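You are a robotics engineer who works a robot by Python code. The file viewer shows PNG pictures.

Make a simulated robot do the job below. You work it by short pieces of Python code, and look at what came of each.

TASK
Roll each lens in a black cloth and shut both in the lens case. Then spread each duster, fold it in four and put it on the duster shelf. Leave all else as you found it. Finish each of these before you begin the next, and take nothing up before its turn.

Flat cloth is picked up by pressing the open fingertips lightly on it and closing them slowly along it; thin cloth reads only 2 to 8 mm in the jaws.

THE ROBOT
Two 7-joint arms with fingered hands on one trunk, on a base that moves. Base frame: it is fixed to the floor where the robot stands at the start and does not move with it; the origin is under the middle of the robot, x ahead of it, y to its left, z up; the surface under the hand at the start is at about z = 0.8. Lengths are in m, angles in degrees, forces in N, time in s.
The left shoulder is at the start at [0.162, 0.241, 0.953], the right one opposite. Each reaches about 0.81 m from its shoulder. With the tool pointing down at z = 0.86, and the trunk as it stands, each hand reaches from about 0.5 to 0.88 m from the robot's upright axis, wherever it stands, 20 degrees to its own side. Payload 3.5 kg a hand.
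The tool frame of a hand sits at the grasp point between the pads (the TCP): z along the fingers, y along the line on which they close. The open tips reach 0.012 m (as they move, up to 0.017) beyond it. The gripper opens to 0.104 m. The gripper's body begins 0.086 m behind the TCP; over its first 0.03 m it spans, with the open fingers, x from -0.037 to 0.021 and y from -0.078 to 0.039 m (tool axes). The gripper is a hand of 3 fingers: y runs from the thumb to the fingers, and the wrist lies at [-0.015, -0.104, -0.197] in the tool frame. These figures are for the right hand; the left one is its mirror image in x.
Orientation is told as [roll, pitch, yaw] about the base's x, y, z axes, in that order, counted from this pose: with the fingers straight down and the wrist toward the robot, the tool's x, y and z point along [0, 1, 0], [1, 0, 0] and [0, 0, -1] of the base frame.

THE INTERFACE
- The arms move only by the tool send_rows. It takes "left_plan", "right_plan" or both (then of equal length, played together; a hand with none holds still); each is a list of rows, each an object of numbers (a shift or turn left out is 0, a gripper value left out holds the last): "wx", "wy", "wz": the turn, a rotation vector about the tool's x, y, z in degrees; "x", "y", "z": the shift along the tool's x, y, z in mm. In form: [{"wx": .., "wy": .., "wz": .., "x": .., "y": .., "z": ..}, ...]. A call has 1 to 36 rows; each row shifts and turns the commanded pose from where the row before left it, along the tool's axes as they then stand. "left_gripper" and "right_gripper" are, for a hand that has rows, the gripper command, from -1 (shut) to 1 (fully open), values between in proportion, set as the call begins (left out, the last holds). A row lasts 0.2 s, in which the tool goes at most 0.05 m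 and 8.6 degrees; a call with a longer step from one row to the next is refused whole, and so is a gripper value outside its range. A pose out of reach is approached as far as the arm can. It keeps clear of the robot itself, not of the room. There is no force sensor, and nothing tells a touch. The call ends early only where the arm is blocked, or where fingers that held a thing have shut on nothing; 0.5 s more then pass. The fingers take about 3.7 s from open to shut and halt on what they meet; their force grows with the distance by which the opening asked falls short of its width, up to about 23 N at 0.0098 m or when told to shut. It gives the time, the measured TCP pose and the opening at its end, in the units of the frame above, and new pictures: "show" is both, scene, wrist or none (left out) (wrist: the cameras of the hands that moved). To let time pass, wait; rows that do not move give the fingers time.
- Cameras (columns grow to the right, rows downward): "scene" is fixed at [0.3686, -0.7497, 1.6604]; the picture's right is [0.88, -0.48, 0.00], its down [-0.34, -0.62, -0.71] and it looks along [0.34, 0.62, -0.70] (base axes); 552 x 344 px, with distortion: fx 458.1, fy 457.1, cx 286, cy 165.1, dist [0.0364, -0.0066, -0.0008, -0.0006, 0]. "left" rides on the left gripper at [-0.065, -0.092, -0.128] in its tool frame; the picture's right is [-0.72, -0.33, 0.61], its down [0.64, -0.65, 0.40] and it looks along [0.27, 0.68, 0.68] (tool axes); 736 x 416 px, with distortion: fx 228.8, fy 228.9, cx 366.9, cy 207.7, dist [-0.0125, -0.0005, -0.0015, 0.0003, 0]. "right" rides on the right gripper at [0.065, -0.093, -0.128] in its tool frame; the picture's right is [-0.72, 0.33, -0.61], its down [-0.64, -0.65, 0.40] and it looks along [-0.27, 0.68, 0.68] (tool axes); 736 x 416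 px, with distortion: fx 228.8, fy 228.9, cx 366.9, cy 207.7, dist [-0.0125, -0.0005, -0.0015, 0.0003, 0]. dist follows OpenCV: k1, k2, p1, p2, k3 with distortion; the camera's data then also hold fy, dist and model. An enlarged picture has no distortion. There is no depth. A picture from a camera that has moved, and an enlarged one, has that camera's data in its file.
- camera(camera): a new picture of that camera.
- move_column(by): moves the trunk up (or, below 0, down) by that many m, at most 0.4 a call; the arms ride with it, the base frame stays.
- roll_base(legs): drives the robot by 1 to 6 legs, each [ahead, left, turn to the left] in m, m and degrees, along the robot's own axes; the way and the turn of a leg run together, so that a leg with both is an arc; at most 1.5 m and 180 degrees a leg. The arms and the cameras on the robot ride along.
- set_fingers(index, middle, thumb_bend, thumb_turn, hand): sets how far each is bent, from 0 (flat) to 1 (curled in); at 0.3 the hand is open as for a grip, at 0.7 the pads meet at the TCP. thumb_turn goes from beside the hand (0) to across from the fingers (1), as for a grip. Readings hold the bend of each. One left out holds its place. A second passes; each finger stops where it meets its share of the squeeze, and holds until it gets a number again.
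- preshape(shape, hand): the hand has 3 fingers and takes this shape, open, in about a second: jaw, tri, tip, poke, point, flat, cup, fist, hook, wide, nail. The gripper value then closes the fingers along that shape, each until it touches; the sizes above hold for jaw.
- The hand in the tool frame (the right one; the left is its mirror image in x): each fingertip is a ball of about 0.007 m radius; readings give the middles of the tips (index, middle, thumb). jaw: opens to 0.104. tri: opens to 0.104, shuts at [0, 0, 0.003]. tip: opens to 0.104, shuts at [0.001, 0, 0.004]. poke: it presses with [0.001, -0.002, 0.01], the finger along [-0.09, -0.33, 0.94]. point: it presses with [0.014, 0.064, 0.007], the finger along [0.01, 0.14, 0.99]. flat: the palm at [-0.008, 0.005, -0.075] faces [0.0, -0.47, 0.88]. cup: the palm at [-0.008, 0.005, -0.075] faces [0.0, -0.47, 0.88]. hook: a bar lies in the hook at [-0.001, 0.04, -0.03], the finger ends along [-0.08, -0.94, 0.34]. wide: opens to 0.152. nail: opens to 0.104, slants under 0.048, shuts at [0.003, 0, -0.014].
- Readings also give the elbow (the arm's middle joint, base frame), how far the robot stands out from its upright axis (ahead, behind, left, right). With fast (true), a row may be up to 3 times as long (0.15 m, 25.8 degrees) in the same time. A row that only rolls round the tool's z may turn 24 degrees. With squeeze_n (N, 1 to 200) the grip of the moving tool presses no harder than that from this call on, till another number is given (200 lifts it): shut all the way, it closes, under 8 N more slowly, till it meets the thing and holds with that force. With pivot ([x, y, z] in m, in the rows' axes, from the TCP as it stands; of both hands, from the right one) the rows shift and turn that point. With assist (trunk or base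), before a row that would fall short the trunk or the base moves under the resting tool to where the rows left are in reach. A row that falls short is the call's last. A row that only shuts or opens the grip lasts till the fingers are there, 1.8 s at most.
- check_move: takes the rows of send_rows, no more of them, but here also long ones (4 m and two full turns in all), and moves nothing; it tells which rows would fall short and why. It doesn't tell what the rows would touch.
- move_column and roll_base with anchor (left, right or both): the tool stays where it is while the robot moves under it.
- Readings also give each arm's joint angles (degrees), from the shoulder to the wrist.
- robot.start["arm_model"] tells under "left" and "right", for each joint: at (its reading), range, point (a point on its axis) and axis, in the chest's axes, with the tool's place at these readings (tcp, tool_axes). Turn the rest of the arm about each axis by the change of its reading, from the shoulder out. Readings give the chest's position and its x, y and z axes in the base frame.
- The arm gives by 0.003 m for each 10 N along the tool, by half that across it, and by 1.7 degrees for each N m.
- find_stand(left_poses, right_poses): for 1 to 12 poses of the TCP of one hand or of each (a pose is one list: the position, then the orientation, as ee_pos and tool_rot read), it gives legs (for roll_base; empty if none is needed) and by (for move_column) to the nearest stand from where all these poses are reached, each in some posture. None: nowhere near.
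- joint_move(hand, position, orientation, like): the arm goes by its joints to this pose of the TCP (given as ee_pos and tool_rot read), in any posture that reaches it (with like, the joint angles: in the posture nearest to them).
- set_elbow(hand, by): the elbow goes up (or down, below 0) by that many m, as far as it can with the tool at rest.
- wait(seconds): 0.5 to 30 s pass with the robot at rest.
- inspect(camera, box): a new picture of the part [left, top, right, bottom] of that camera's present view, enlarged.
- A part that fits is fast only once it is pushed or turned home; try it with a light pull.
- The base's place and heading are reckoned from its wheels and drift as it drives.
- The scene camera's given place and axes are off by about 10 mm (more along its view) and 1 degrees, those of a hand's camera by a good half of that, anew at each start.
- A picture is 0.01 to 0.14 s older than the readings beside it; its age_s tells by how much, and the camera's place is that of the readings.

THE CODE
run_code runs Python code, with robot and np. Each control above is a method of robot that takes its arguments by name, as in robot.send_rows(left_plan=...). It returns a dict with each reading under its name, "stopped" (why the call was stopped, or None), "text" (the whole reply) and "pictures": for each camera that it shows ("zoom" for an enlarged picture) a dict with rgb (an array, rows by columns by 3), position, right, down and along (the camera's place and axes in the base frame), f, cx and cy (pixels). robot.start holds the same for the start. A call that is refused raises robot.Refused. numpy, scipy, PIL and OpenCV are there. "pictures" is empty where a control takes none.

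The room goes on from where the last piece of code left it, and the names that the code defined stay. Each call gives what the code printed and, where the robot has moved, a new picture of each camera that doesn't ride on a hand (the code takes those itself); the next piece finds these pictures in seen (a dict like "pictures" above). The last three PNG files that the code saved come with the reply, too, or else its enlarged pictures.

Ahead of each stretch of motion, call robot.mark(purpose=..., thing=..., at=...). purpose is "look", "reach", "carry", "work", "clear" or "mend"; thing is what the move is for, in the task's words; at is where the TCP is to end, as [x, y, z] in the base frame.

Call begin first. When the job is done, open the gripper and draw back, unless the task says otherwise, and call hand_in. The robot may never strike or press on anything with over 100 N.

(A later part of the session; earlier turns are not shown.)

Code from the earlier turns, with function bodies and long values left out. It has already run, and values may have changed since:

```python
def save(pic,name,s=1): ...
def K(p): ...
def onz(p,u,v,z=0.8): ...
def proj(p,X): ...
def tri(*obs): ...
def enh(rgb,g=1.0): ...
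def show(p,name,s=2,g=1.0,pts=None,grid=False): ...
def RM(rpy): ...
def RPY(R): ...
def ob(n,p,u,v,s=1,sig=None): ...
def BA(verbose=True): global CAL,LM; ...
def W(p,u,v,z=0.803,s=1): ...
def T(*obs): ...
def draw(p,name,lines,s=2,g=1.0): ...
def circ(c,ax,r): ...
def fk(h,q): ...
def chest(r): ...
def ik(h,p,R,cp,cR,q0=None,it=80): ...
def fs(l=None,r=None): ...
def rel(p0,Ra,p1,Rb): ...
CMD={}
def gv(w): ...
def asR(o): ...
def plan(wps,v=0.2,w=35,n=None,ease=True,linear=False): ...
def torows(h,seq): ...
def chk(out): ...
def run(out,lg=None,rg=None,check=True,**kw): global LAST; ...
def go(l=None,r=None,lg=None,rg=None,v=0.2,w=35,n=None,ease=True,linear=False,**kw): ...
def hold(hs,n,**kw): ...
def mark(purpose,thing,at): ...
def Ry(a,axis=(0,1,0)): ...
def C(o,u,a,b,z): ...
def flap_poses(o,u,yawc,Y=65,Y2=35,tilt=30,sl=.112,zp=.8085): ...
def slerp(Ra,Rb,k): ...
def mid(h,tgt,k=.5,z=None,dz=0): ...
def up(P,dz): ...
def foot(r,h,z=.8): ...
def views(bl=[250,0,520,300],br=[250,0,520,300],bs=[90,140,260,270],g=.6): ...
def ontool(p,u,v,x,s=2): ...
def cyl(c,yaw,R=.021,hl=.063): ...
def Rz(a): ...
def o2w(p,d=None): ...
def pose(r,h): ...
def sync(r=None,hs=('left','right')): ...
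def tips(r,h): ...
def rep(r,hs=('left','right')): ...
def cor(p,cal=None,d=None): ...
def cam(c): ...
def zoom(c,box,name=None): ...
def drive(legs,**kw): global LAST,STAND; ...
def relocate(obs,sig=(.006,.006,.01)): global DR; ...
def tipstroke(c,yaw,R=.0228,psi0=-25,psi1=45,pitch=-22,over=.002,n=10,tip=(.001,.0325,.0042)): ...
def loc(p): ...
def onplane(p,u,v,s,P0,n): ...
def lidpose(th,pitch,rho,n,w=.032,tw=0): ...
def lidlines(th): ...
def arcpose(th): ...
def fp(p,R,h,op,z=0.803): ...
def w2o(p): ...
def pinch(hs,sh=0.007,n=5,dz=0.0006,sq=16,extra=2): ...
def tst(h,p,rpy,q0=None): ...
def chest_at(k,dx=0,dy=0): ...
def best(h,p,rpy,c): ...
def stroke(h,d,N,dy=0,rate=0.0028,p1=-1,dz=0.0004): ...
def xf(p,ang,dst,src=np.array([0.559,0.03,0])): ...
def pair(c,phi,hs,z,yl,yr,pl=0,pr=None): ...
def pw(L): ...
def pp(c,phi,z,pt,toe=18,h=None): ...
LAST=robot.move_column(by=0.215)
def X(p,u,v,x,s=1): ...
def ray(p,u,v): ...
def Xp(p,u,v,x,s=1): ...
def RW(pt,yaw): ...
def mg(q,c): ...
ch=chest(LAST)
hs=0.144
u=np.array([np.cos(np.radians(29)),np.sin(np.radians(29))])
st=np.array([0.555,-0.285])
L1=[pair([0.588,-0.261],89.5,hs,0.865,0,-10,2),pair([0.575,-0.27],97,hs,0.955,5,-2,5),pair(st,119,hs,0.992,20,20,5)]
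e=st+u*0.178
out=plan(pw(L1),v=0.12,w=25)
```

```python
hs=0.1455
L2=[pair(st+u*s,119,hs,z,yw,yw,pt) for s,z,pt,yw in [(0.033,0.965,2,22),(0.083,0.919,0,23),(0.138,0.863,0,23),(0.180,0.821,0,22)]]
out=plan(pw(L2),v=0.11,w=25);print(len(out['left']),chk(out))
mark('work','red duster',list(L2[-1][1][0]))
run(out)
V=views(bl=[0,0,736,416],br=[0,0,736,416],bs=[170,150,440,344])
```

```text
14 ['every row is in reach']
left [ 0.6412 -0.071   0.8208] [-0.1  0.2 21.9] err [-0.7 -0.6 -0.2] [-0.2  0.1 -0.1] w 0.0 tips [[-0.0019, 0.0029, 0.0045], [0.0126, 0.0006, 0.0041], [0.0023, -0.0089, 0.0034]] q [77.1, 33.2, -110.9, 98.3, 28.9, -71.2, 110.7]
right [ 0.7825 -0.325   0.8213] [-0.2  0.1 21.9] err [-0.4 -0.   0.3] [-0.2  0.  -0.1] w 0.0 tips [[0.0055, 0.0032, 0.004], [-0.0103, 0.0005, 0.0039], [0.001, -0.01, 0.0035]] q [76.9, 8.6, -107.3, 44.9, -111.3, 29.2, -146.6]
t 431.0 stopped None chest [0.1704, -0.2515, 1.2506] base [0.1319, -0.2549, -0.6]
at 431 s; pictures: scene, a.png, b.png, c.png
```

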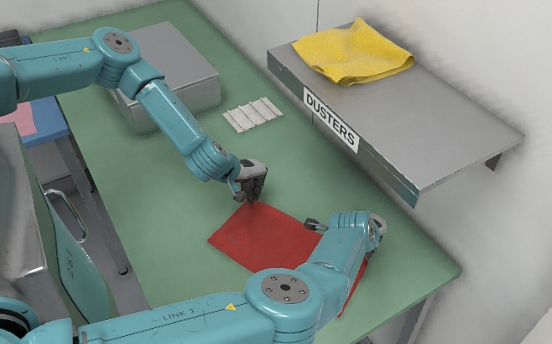

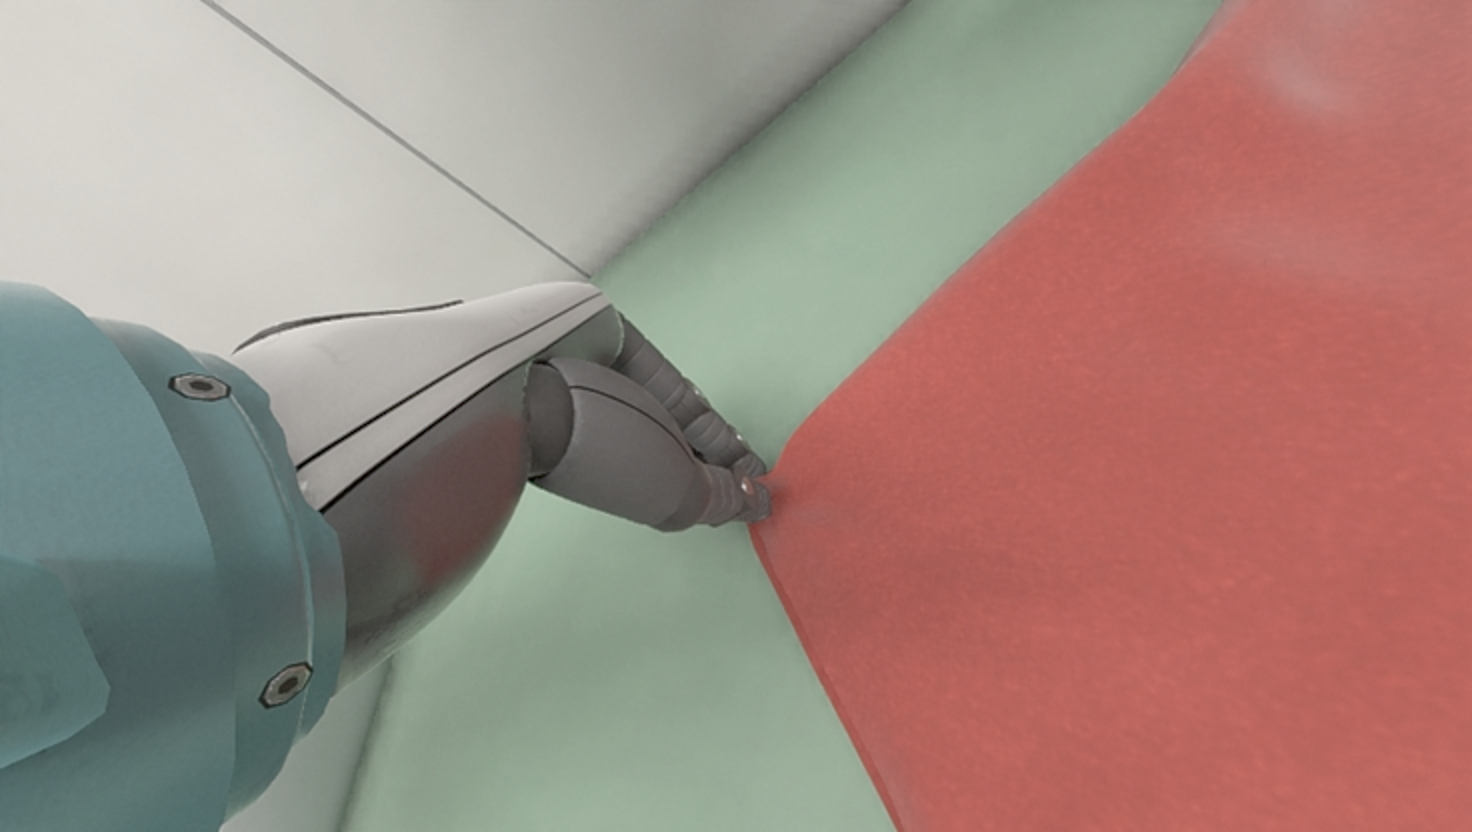

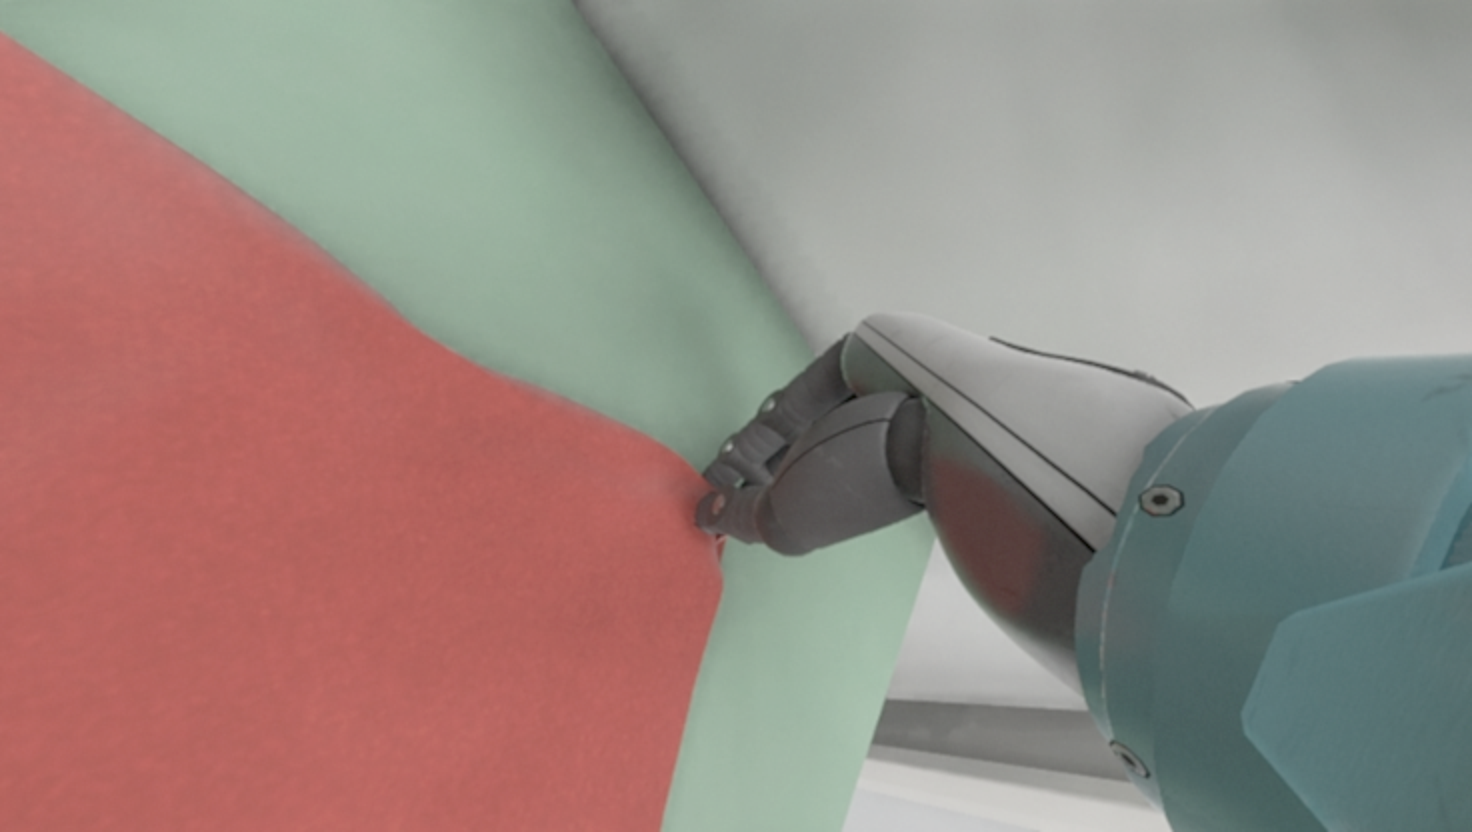

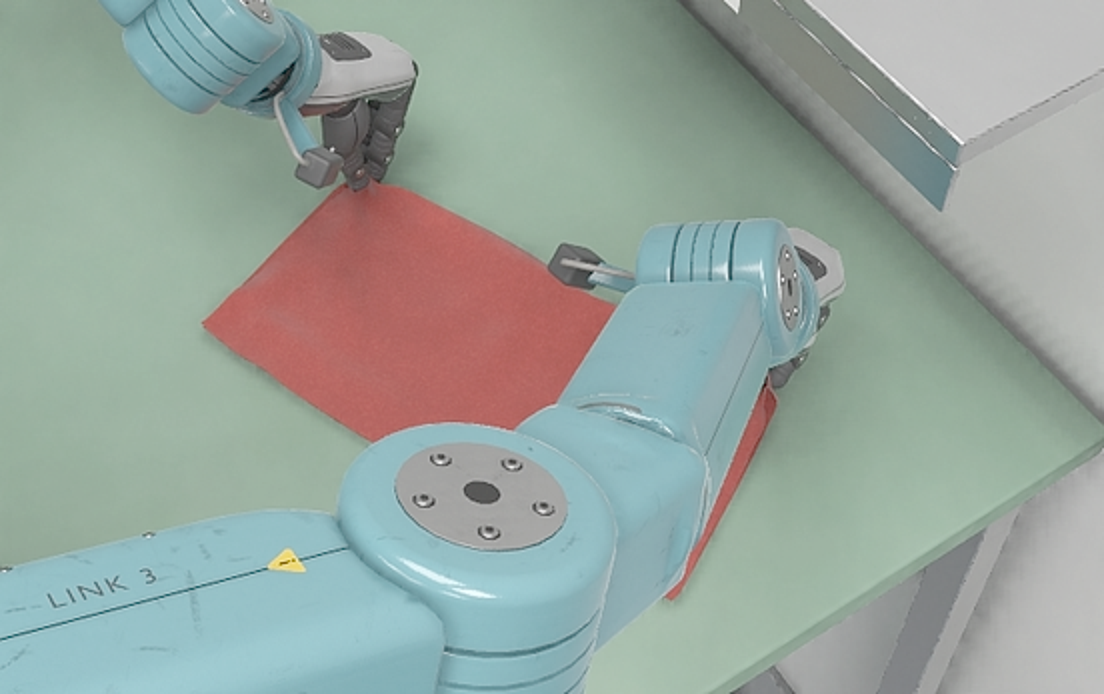

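```python
PS=V['scene'];PL=V['left'];PR=V['right']
A=W(PS,203,324,0.805,2);B=W(PS,672,600,0.803,2)
print(A,B,np.linalg.norm(A-B),np.degrees(np.arctan2(*(A-B)[1::-1])))
print('near',W(PS,372,440,0.805,2),'fold',[W(PS,*uv,0.81,2) for uv in [(410,190),(545,268)]],[W(PL,*uv,0.81,2) for uv in [(950,275),(1170,80)]],[W(PR,*uv,0.81,2) for uv in [(2,33),(420,330)]])
M=(A+B)/2;d=(A-B)[:2];d/=np.linalg.norm(d);n=np.array([d[1],-d[0]])
print(M,d,n)
pR=np.r_[M[:2]+n*0.027,0.858];pL=np.r_[M[:2]+n*0.140,0.858];print(pR,pL)
u3=np.r_[u,0]
pl,Rl=CMD['left'];pr,Rr_=CMD['right']
o1={h:[(CMD[h][0]+u3*0.0025*k+np.array([0,0,0.0012*k*k/2]),CMD[h][1]) for k in range(1,6)] for h in ('left','right')}
print(o1['left'][-1][0],chk(o1))
```

```text
[ 0.4999 -0.1207  0.805 ] [ 0.6574 -0.4172  0.803 ] 0.3357094993483119 117.97090315777116
near [ 0.5565 -0.2474  0.805 ] fold [array([ 0.6619, -0.0907,  0.81  ]), array([ 0.7082, -0.1912,  0.81  ])] [array([ 0.7004, -0.1638,  0.81  ]), array([ 0.7349, -0.2432,  0.81  ])] [array([ 0.6739, -0.1168,  0.81  ]), array([ 0.7193, -0.2193,  0.81  ])]
[ 0.5787 -0.269   0.804 ] [-0.469   0.8832] [0.8832 0.469 ]
[ 0.6025 -0.2563  0.858 ] [ 0.7023 -0.2033  0.858 ]
[ 0.6528 -0.0644  0.836 ] ['every row is in reach']
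at 431 s; pictures: scene
```

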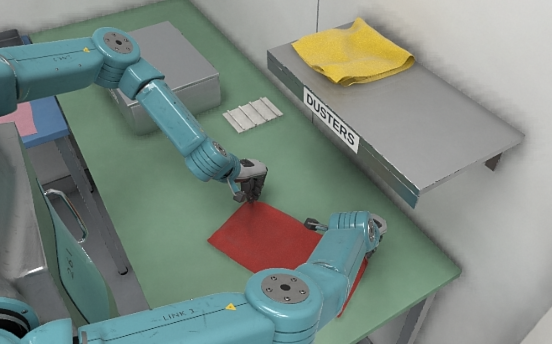

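```python
mark('clear','red duster',list(o1['right'][-1][0]))
run(o1,lg=gv(0.03),rg=gv(0.03))
pR=np.r_[M[:2]+n*0.025,0.856];pL=np.r_[M[:2]+n*0.140,0.856]
mark('reach','red duster',list(pR))
out=plan({'left':[([0.662,-0.075,0.868],RW(0,10)),([0.69,-0.14,0.876],RW(0,-40)),(pL,RW(0,-82))],
          'right':[([0.775,-0.322,0.868],RW(0,15)),([0.675,-0.32,0.876],RW(0,-15)),(pR,RW(0,-42))]},v=0.16,w=40)
print(len(out['left']),chk(out))
def camgap(out):
    return [round(float(np.linalg.norm((a[0]+a[1]@np.array([-0.068,-0.10,-0.136]))-(b[0]+b[1]@np.array([0.068,-0.101,-0.136])))),3) for a,b in zip(out['left'],out['right'])]
print(camgap(out))
```

```text
left [ 0.6522 -0.0654  0.8357] [-0.2  0.2 21.9] err [-0.6 -1.  -0.3] [-0.3  0.1 -0.1] w 0.0295 tips [[-0.0059, 0.022, 0.0032], [0.0109, 0.0219, 0.0045], [0.0001, -0.0228, 0.004]] q [79.7, 34.0, -111.1, 98.3, 31.4, -70.4, 109.1]
right [ 0.794  -0.319   0.8361] [-0.2  0.  21.8] err [ 0.1 -0.1  0.1] [-0.2 -0.1 -0.2] w 0.0307 tips [[0.006, 0.0219, 0.0049], [-0.0111, 0.0216, 0.0039], [0.0004, -0.0238, 0.004]] q [77.8, 6.5, -105.7, 41.1, -107.2, 30.6, -151.7]
t 432.5 stopped None chest [0.1705, -0.2515, 1.2504] base [0.1319, -0.2549, -0.6]
15 ['every row is in reach']
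[0.155, 0.152, 0.145, 0.138, 0.13, 0.122, 0.114, 0.108, 0.102, 0.094, 0.082, 0.069, 0.058, 0.055, 0.056]
at 432 s; pictures: scene
```

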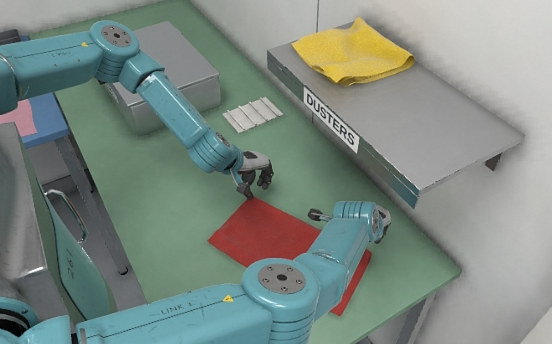

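```python
run(out,lg=gv(0.046),rg=gv(0.046))
V=views(bl=[0,0,736,416],br=[0,0,736,416],bs=[170,150,440,344])
```

```text
left [ 0.7017 -0.2042  0.8556] [ -0.2   0.  -81.8] err [-0.6 -0.9 -0.4] [-0.   0.2  0.2] w 0.045 tips [[-0.0067, 0.0299, 0.0042], [0.0119, 0.0299, 0.0044], [0.0002, -0.0311, 0.0027]] q [76.9, 14.4, -96.3, 49.1, 118.4, -48.2, -64.0]
right [ 0.6001 -0.2574  0.8557] [ -0.1  -0.1 -42. ] err [-0.7 -0.1 -0.3] [-0.1 -0.   0. ] w 0.0456 tips [[0.0055, 0.0306, 0.0043], [-0.0107, 0.03, 0.0034], [-0.0001, -0.0306, 0.0028]] q [76.2, -1.1, -105.5, 81.9, -135.2, 98.4, -47.2]
t 436.0 stopped None chest [0.1706, -0.2516, 1.2501] base [0.1319, -0.2549, -0.6]
at 436 s; pictures: scene, a.png, b.png, c.png
```

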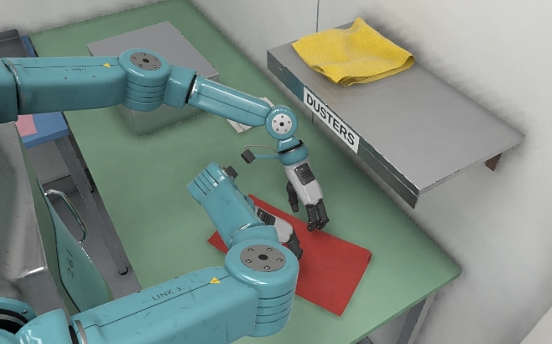

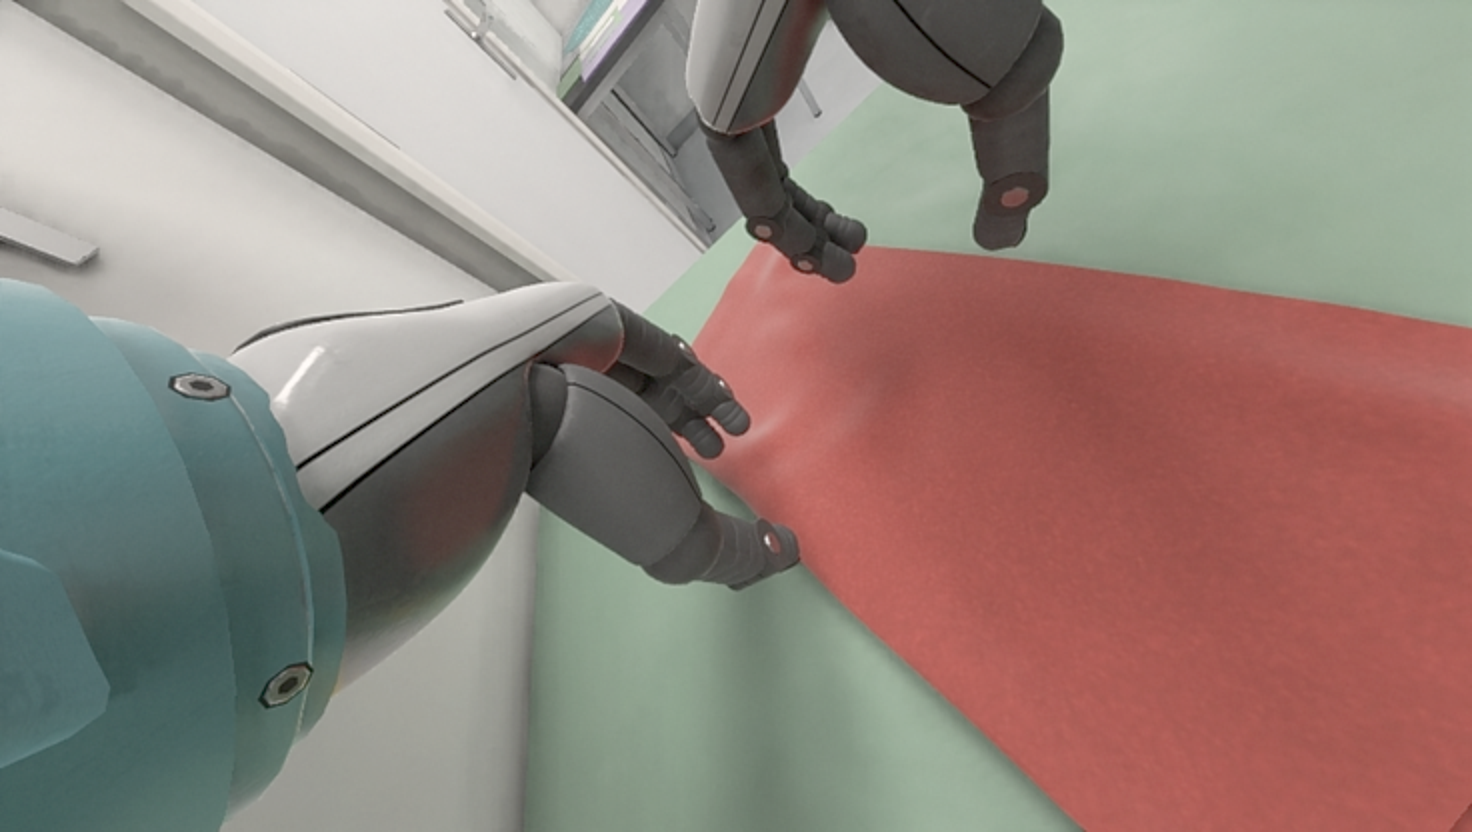

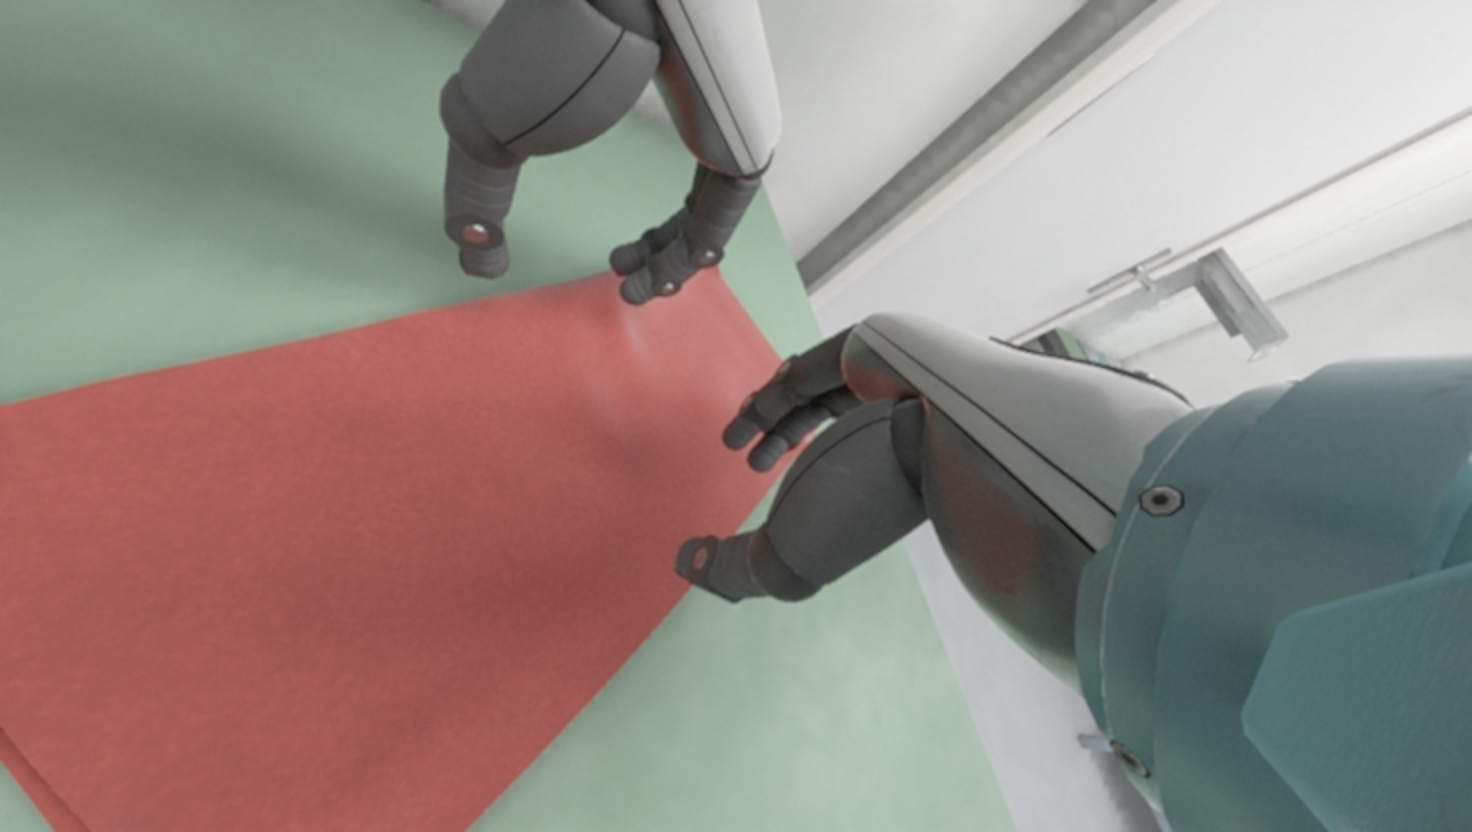

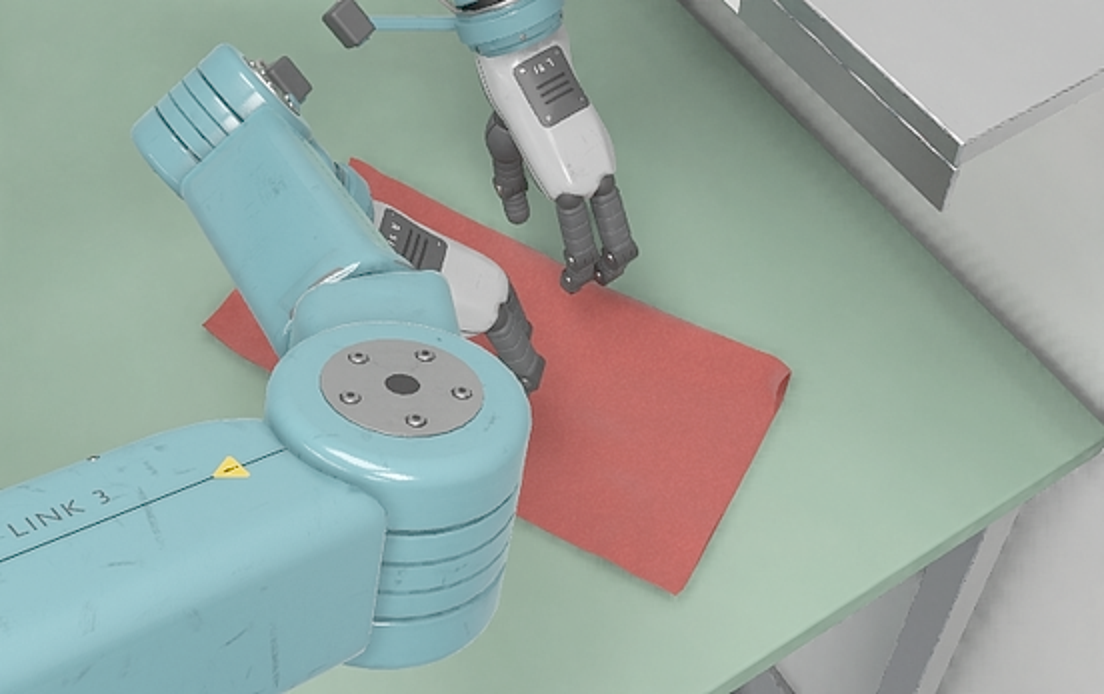

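```python
PS=V['scene'];PL=V['left'];PR=V['right']
NL=W(PS,203,324,0.805,2);NR=W(PS,677,596,0.805,2);FL=W(PS,350,158,0.812,2);FR=W(PS,791,372,0.812,2)
print(NL,NR,FL,FR)
M=(NL+NR)/2;d=(NL-NR)[:2];d/=np.linalg.norm(d);n=np.array([d[1],-d[0]])
def loc2(p): q=p[:2]-M[:2];return (round(float(q@d),4),round(float(q@n),4))
print([loc2(p) for p in (NL,NR,FL,FR)])
print('near L',[loc2(W(PL,*uv,0.806,2)) for uv in [(870,247),(1100,270),(1300,300),(1470,328)]])
print('near R',[loc2(W(PR,*uv,0.806,2)) for uv in [(765,495),(690,588),(580,708),(468,830)]])
for z in (0.806,0.812,0.818):
  print(z,'fold L',[loc2(W(PL,*uv,z,2)) for uv in [(740,495),(820,582),(950,705),(1083,830)]])
  print(z,'fold R',[loc2(W(PR,*uv,z,2)) for uv in [(600,273),(400,318),(200,362),(0,405)]])
print('left side',[loc2(W(PR,*uv,0.806,2)) for uv in [(0,727),(92,830),(0,762),(55,830)]], 'right side',[loc2(W(PR,*uv,0.806,2)) for uv in [(720,270),(778,355)]])
za=zoom('scene',[300,240,380,325]);show(za,'a.png',2,0.6)
zb=zoom('scene',[200,215,260,275]);show(zb,'b.png',2,0.6)
zc=zoom('right',[200,230,400,416]);show(zc,'c.png',2,0.6)
```

```text
[ 0.4999 -0.1207  0.805 ] [ 0.6604 -0.4174  0.805 ] [ 0.6383 -0.047   0.812 ] [ 0.7984 -0.3331  0.812 ]
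[(0.1686, -0.0), (-0.1686, 0.0), (0.1677, 0.1568), (-0.1602, 0.1614)]
near L [(-0.0647, -0.0036), (0.0465, -0.0082), (0.0984, -0.007), (0.1273, -0.0056)]
near R [(-0.0641, -0.0057), (0.012, -0.0095), (0.0761, -0.0087), (0.117, -0.0082)]
0.806 fold L [(-0.04, 0.1549), (0.0252, 0.1583), (0.0859, 0.1572), (0.1239, 0.1563)]
0.806 fold R [(-0.057, 0.1584), (0.0483, 0.1574), (0.1042, 0.1572), (0.1389, 0.1574)]
0.812 fold L [(-0.0349, 0.1535), (0.0281, 0.1568), (0.0868, 0.1557), (0.1236, 0.1549)]
0.812 fold R [(-0.0514, 0.155), (0.0504, 0.1541), (0.1046, 0.1539), (0.1382, 0.154)]
0.818 fold L [(-0.0298, 0.1522), (0.031, 0.1553), (0.0877, 0.1543), (0.1232, 0.1535)]
0.818 fold R [(-0.0458, 0.1516), (0.0526, 0.1507), (0.105, 0.1505), (0.1375, 0.1507)]
left side [(0.1636, 0.0846), (0.1624, 0.0551), (0.1659, 0.078), (0.1656, 0.0595)] right side [(-0.161, 0.1402), (-0.1606, 0.0617)]
at 436 s; pictures: a.png, b.png, c.png
```

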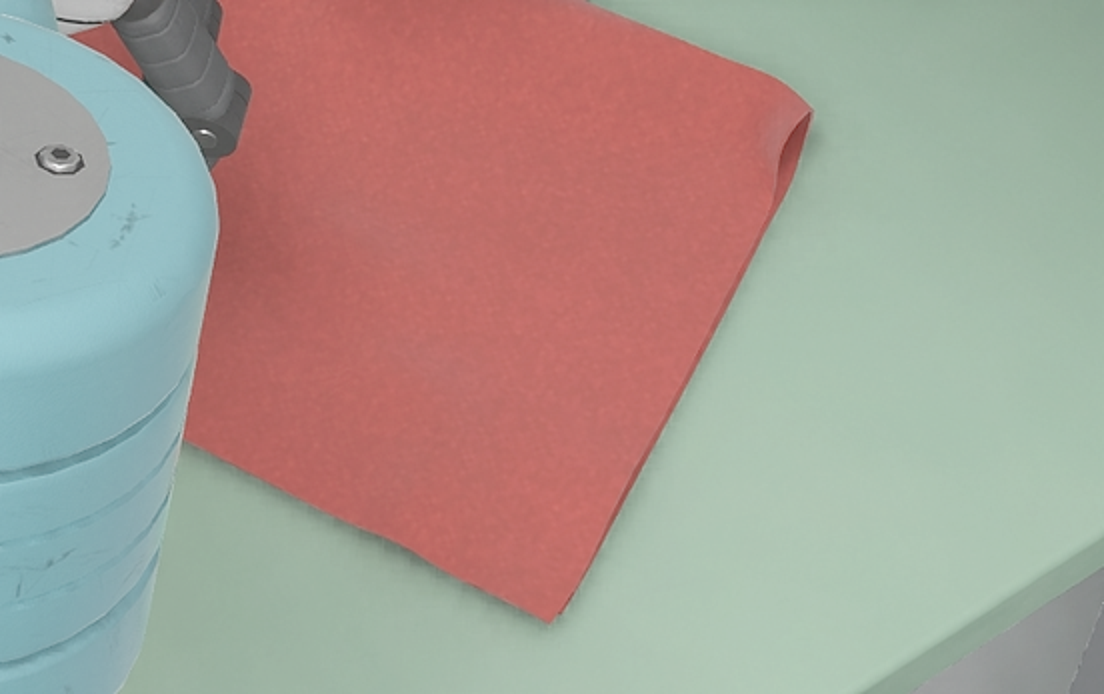

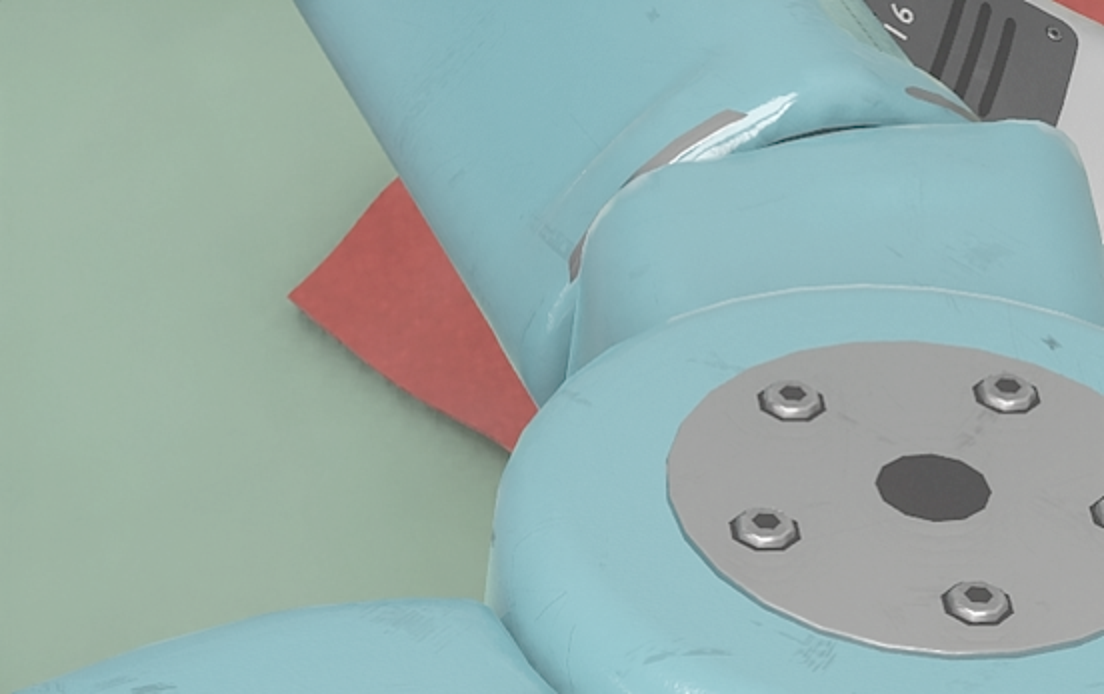

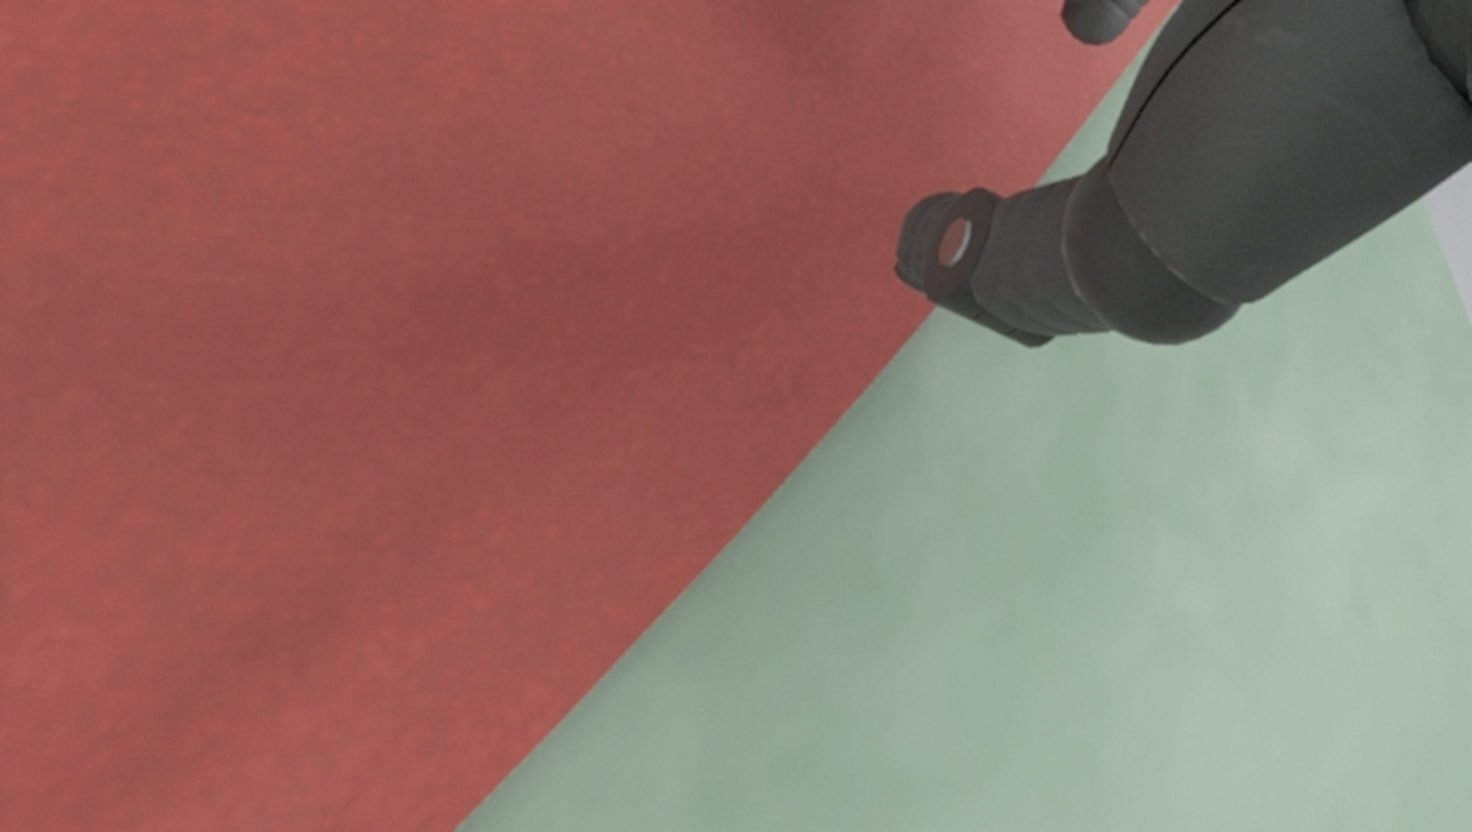

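```python
pR=np.r_[M[:2]+n*0.021+d*0.001+np.array([0.0007,0.0001]),0.8110];pL=np.r_[M[:2]+n*0.1355+d*0.001+np.array([0.0006,0.0009]),0.8110]
mark('reach','red duster',list(pR))
out=plan({'left':[(pL,RW(0,-79.5))],'right':[(pR,RW(0,-42.5))]},v=0.06,w=15)
print(len(out['left']),chk(out),camgap(out))
run(out)
if LAST['stopped'] is None:
    pinch(['left','right'],sh=0.006,n=8,extra=3)
V=views(bl=[0,0,736,416],br=[0,0,736,416],bs=[170,150,440,344])
```

```text
6 ['every row is in reach'] [0.055, 0.054, 0.053, 0.051, 0.05, 0.05]
left [ 0.6989 -0.2043  0.8134] [ -0.2  -0.3 -79.6] err [-0.6 -1.5  2.4] [-0.3  0.1 -0.1] w 0.0453 tips [[-0.0067, 0.0299, 0.0042], [0.0119, 0.0299, 0.0044], [0.0002, -0.0311, 0.0027]] q [71.7, 11.3, -94.7, 42.0, 118.5, -45.8, -68.3]
right [ 0.5989 -0.2576  0.8128] [ -0.1  -0.2 -42.5] err [0.  0.5 1.8] [-0.2 -0.1  0. ] w 0.0459 tips [[0.0055, 0.0306, 0.0043], [-0.0107, 0.03, 0.0034], [-0.0001, -0.0306, 0.0028]] q [68.2, -2.1, -103.4, 74.9, -143.2, 96.1, -50.0]
t 437.7 stopped None chest [0.1698, -0.2515, 1.25] base [0.1319, -0.2549, -0.6]
left [ 0.7002 -0.2097  0.814 ] [ -0.2  -0.1 -79.6] err [-0.4 -1.   2.4] [-0.1  0.2 -0.1] w 0.0003 tips [[-0.0071, 0.0073, 0.0039], [0.0117, 0.0059, 0.0043], [-0.0023, -0.0089, 0.0031]] q [71.8, 10.1, -94.6, 40.8, 118.2, -46.1, -68.0]
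right [ 0.6029 -0.2607  0.8141] [  0.   -0.1 -42.5] err [-0.4  1.5  2.5] [-0.1 -0.1  0. ] w 0.0 tips [[0.0071, 0.0022, 0.0041], [-0.0094, 0.0015, 0.0042], [0.0008, -0.0111, 0.0035]] q [68.6, -1.5, -103.2, 75.1, -143.1, 95.7, -50.4]
t 442.2 stopped None chest [0.1698, -0.2513, 1.2498] base [0.1319, -0.2549, -0.6]
at 442 s; pictures: scene, a.png, b.png, c.png
```

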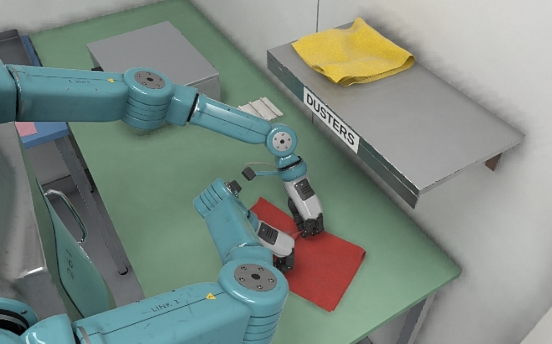

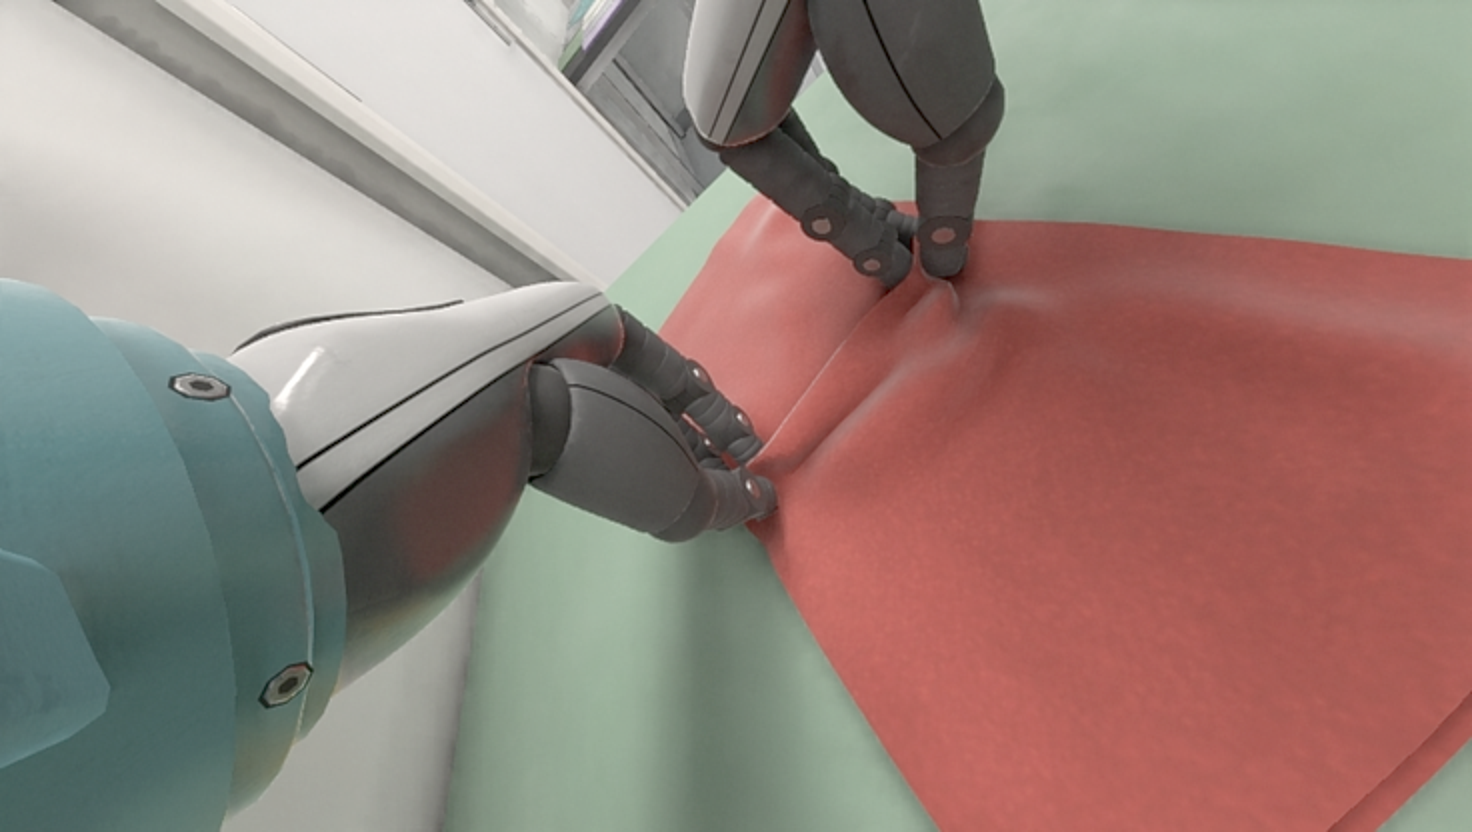

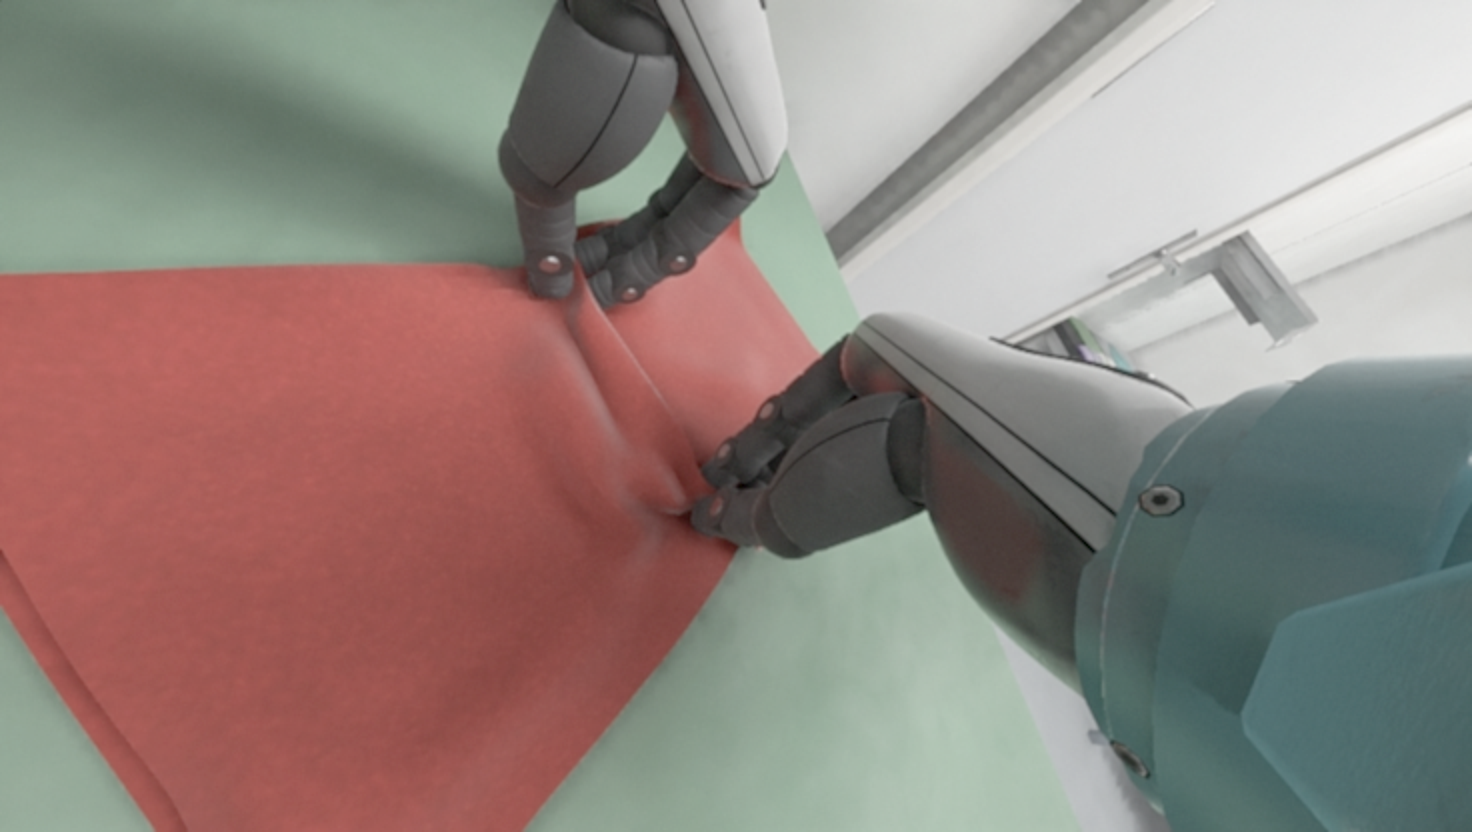

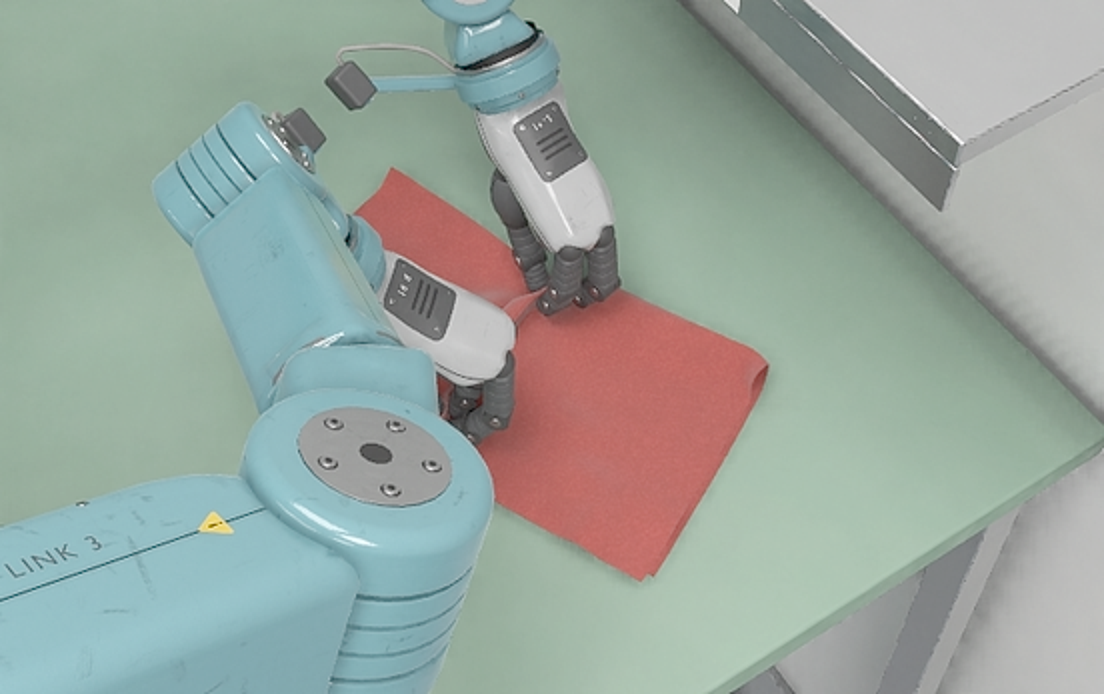

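```python
ch=chest(LAST)
pl=CMD['left'][0];pr=CMD['right'][0];c0=(pl+pr)/2;h2=np.linalg.norm((pl-pr)[:2])/2;phi0=np.degrees(np.arctan2(pl[1]-pr[1],pl[0]-pr[0]));print(c0,h2,phi0)
q=pp(c0[:2],phi0,0.8116,0,18.5,h2);print([(a[0],RPY(a[1])) for a in q])
L3=[pp([0.638,-0.24],30,0.862,0,18.5,h2),pp([0.608,-0.255],38,0.945,0,18.5,h2),pp([0.60,-0.275],58,1.0,0,18.5,h2)]
L4=[pp([0.61,-0.30],80,1.08,-4,18,h2),pp([0.625,-0.32],92.3,1.18,-12,18,h2),pp([0.645,-0.33],92.3,1.30,-22,18,h2),pp([0.68,-0.33],92.3,1.378,-28,17,h2)]
print([mg(q,ch) for q in L3+L4])
out=plan(pw(L3),v=0.12,w=25);print(len(out['left']),chk(out),camgap(out))
```

```text
[ 0.6519 -0.2354  0.8116] 0.05549377559977502 28.782048852023003
[(array([ 0.7006, -0.2087,  0.8116]), array([  0.   ,   0.   , -79.718])), (array([ 0.6033, -0.2621,  0.8116]), array([  0.   ,   0.   , -42.718]))]
[[40.5, 21.2], [50.4, 25.4], [41.4, 22.4], [31.8, 18.1], [32.4, 21.6], [33.5, 29.5], [34.8, 39.1]]
12 ['every row is in reach'] [0.046, 0.046, 0.046, 0.046, 0.047, 0.047, 0.046, 0.044, 0.043, 0.044, 0.045, 0.046]
at 442 s; pictures: scene
```

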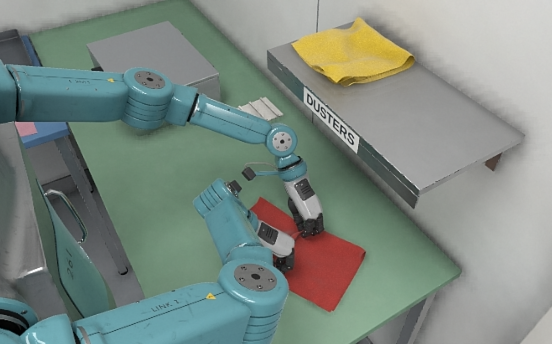

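```python
mark('work','red duster',list(L3[-1][1][0]))
run(out)
V=views(bl=[0,0,736,416],br=[0,0,736,416],bs=[170,130,440,344])
```

```text
left [ 0.6297 -0.2285  1.0004] [  0.2  -0.1 -50.6] err [ 0.3 -0.5  0.4] [ 0.  -0.2 -0.1] w 0.0 tips [[-0.0071, 0.0073, 0.0039], [0.0117, 0.0059, 0.0043], [-0.0023, -0.0089, 0.0031]] q [113.8, 24.2, -123.2, 103.9, 75.8, -29.4, 39.7]
right [ 0.5707 -0.321   1.0004] [  0.1   0.  -13.7] err [0.1 1.  0.4] [ 0.1 -0.  -0.2] w 0.0 tips [[0.0071, 0.0022, 0.0041], [-0.0099, 0.0006, 0.0043], [0.0008, -0.0111, 0.0035]] q [101.4, 21.8, -106.3, 122.6, -126.2, 92.0, -61.6]
t 445.1 stopped None chest [0.1707, -0.2515, 1.2498] base [0.1319, -0.2549, -0.6]
at 446 s; pictures: scene, a.png, b.png, c.png
```

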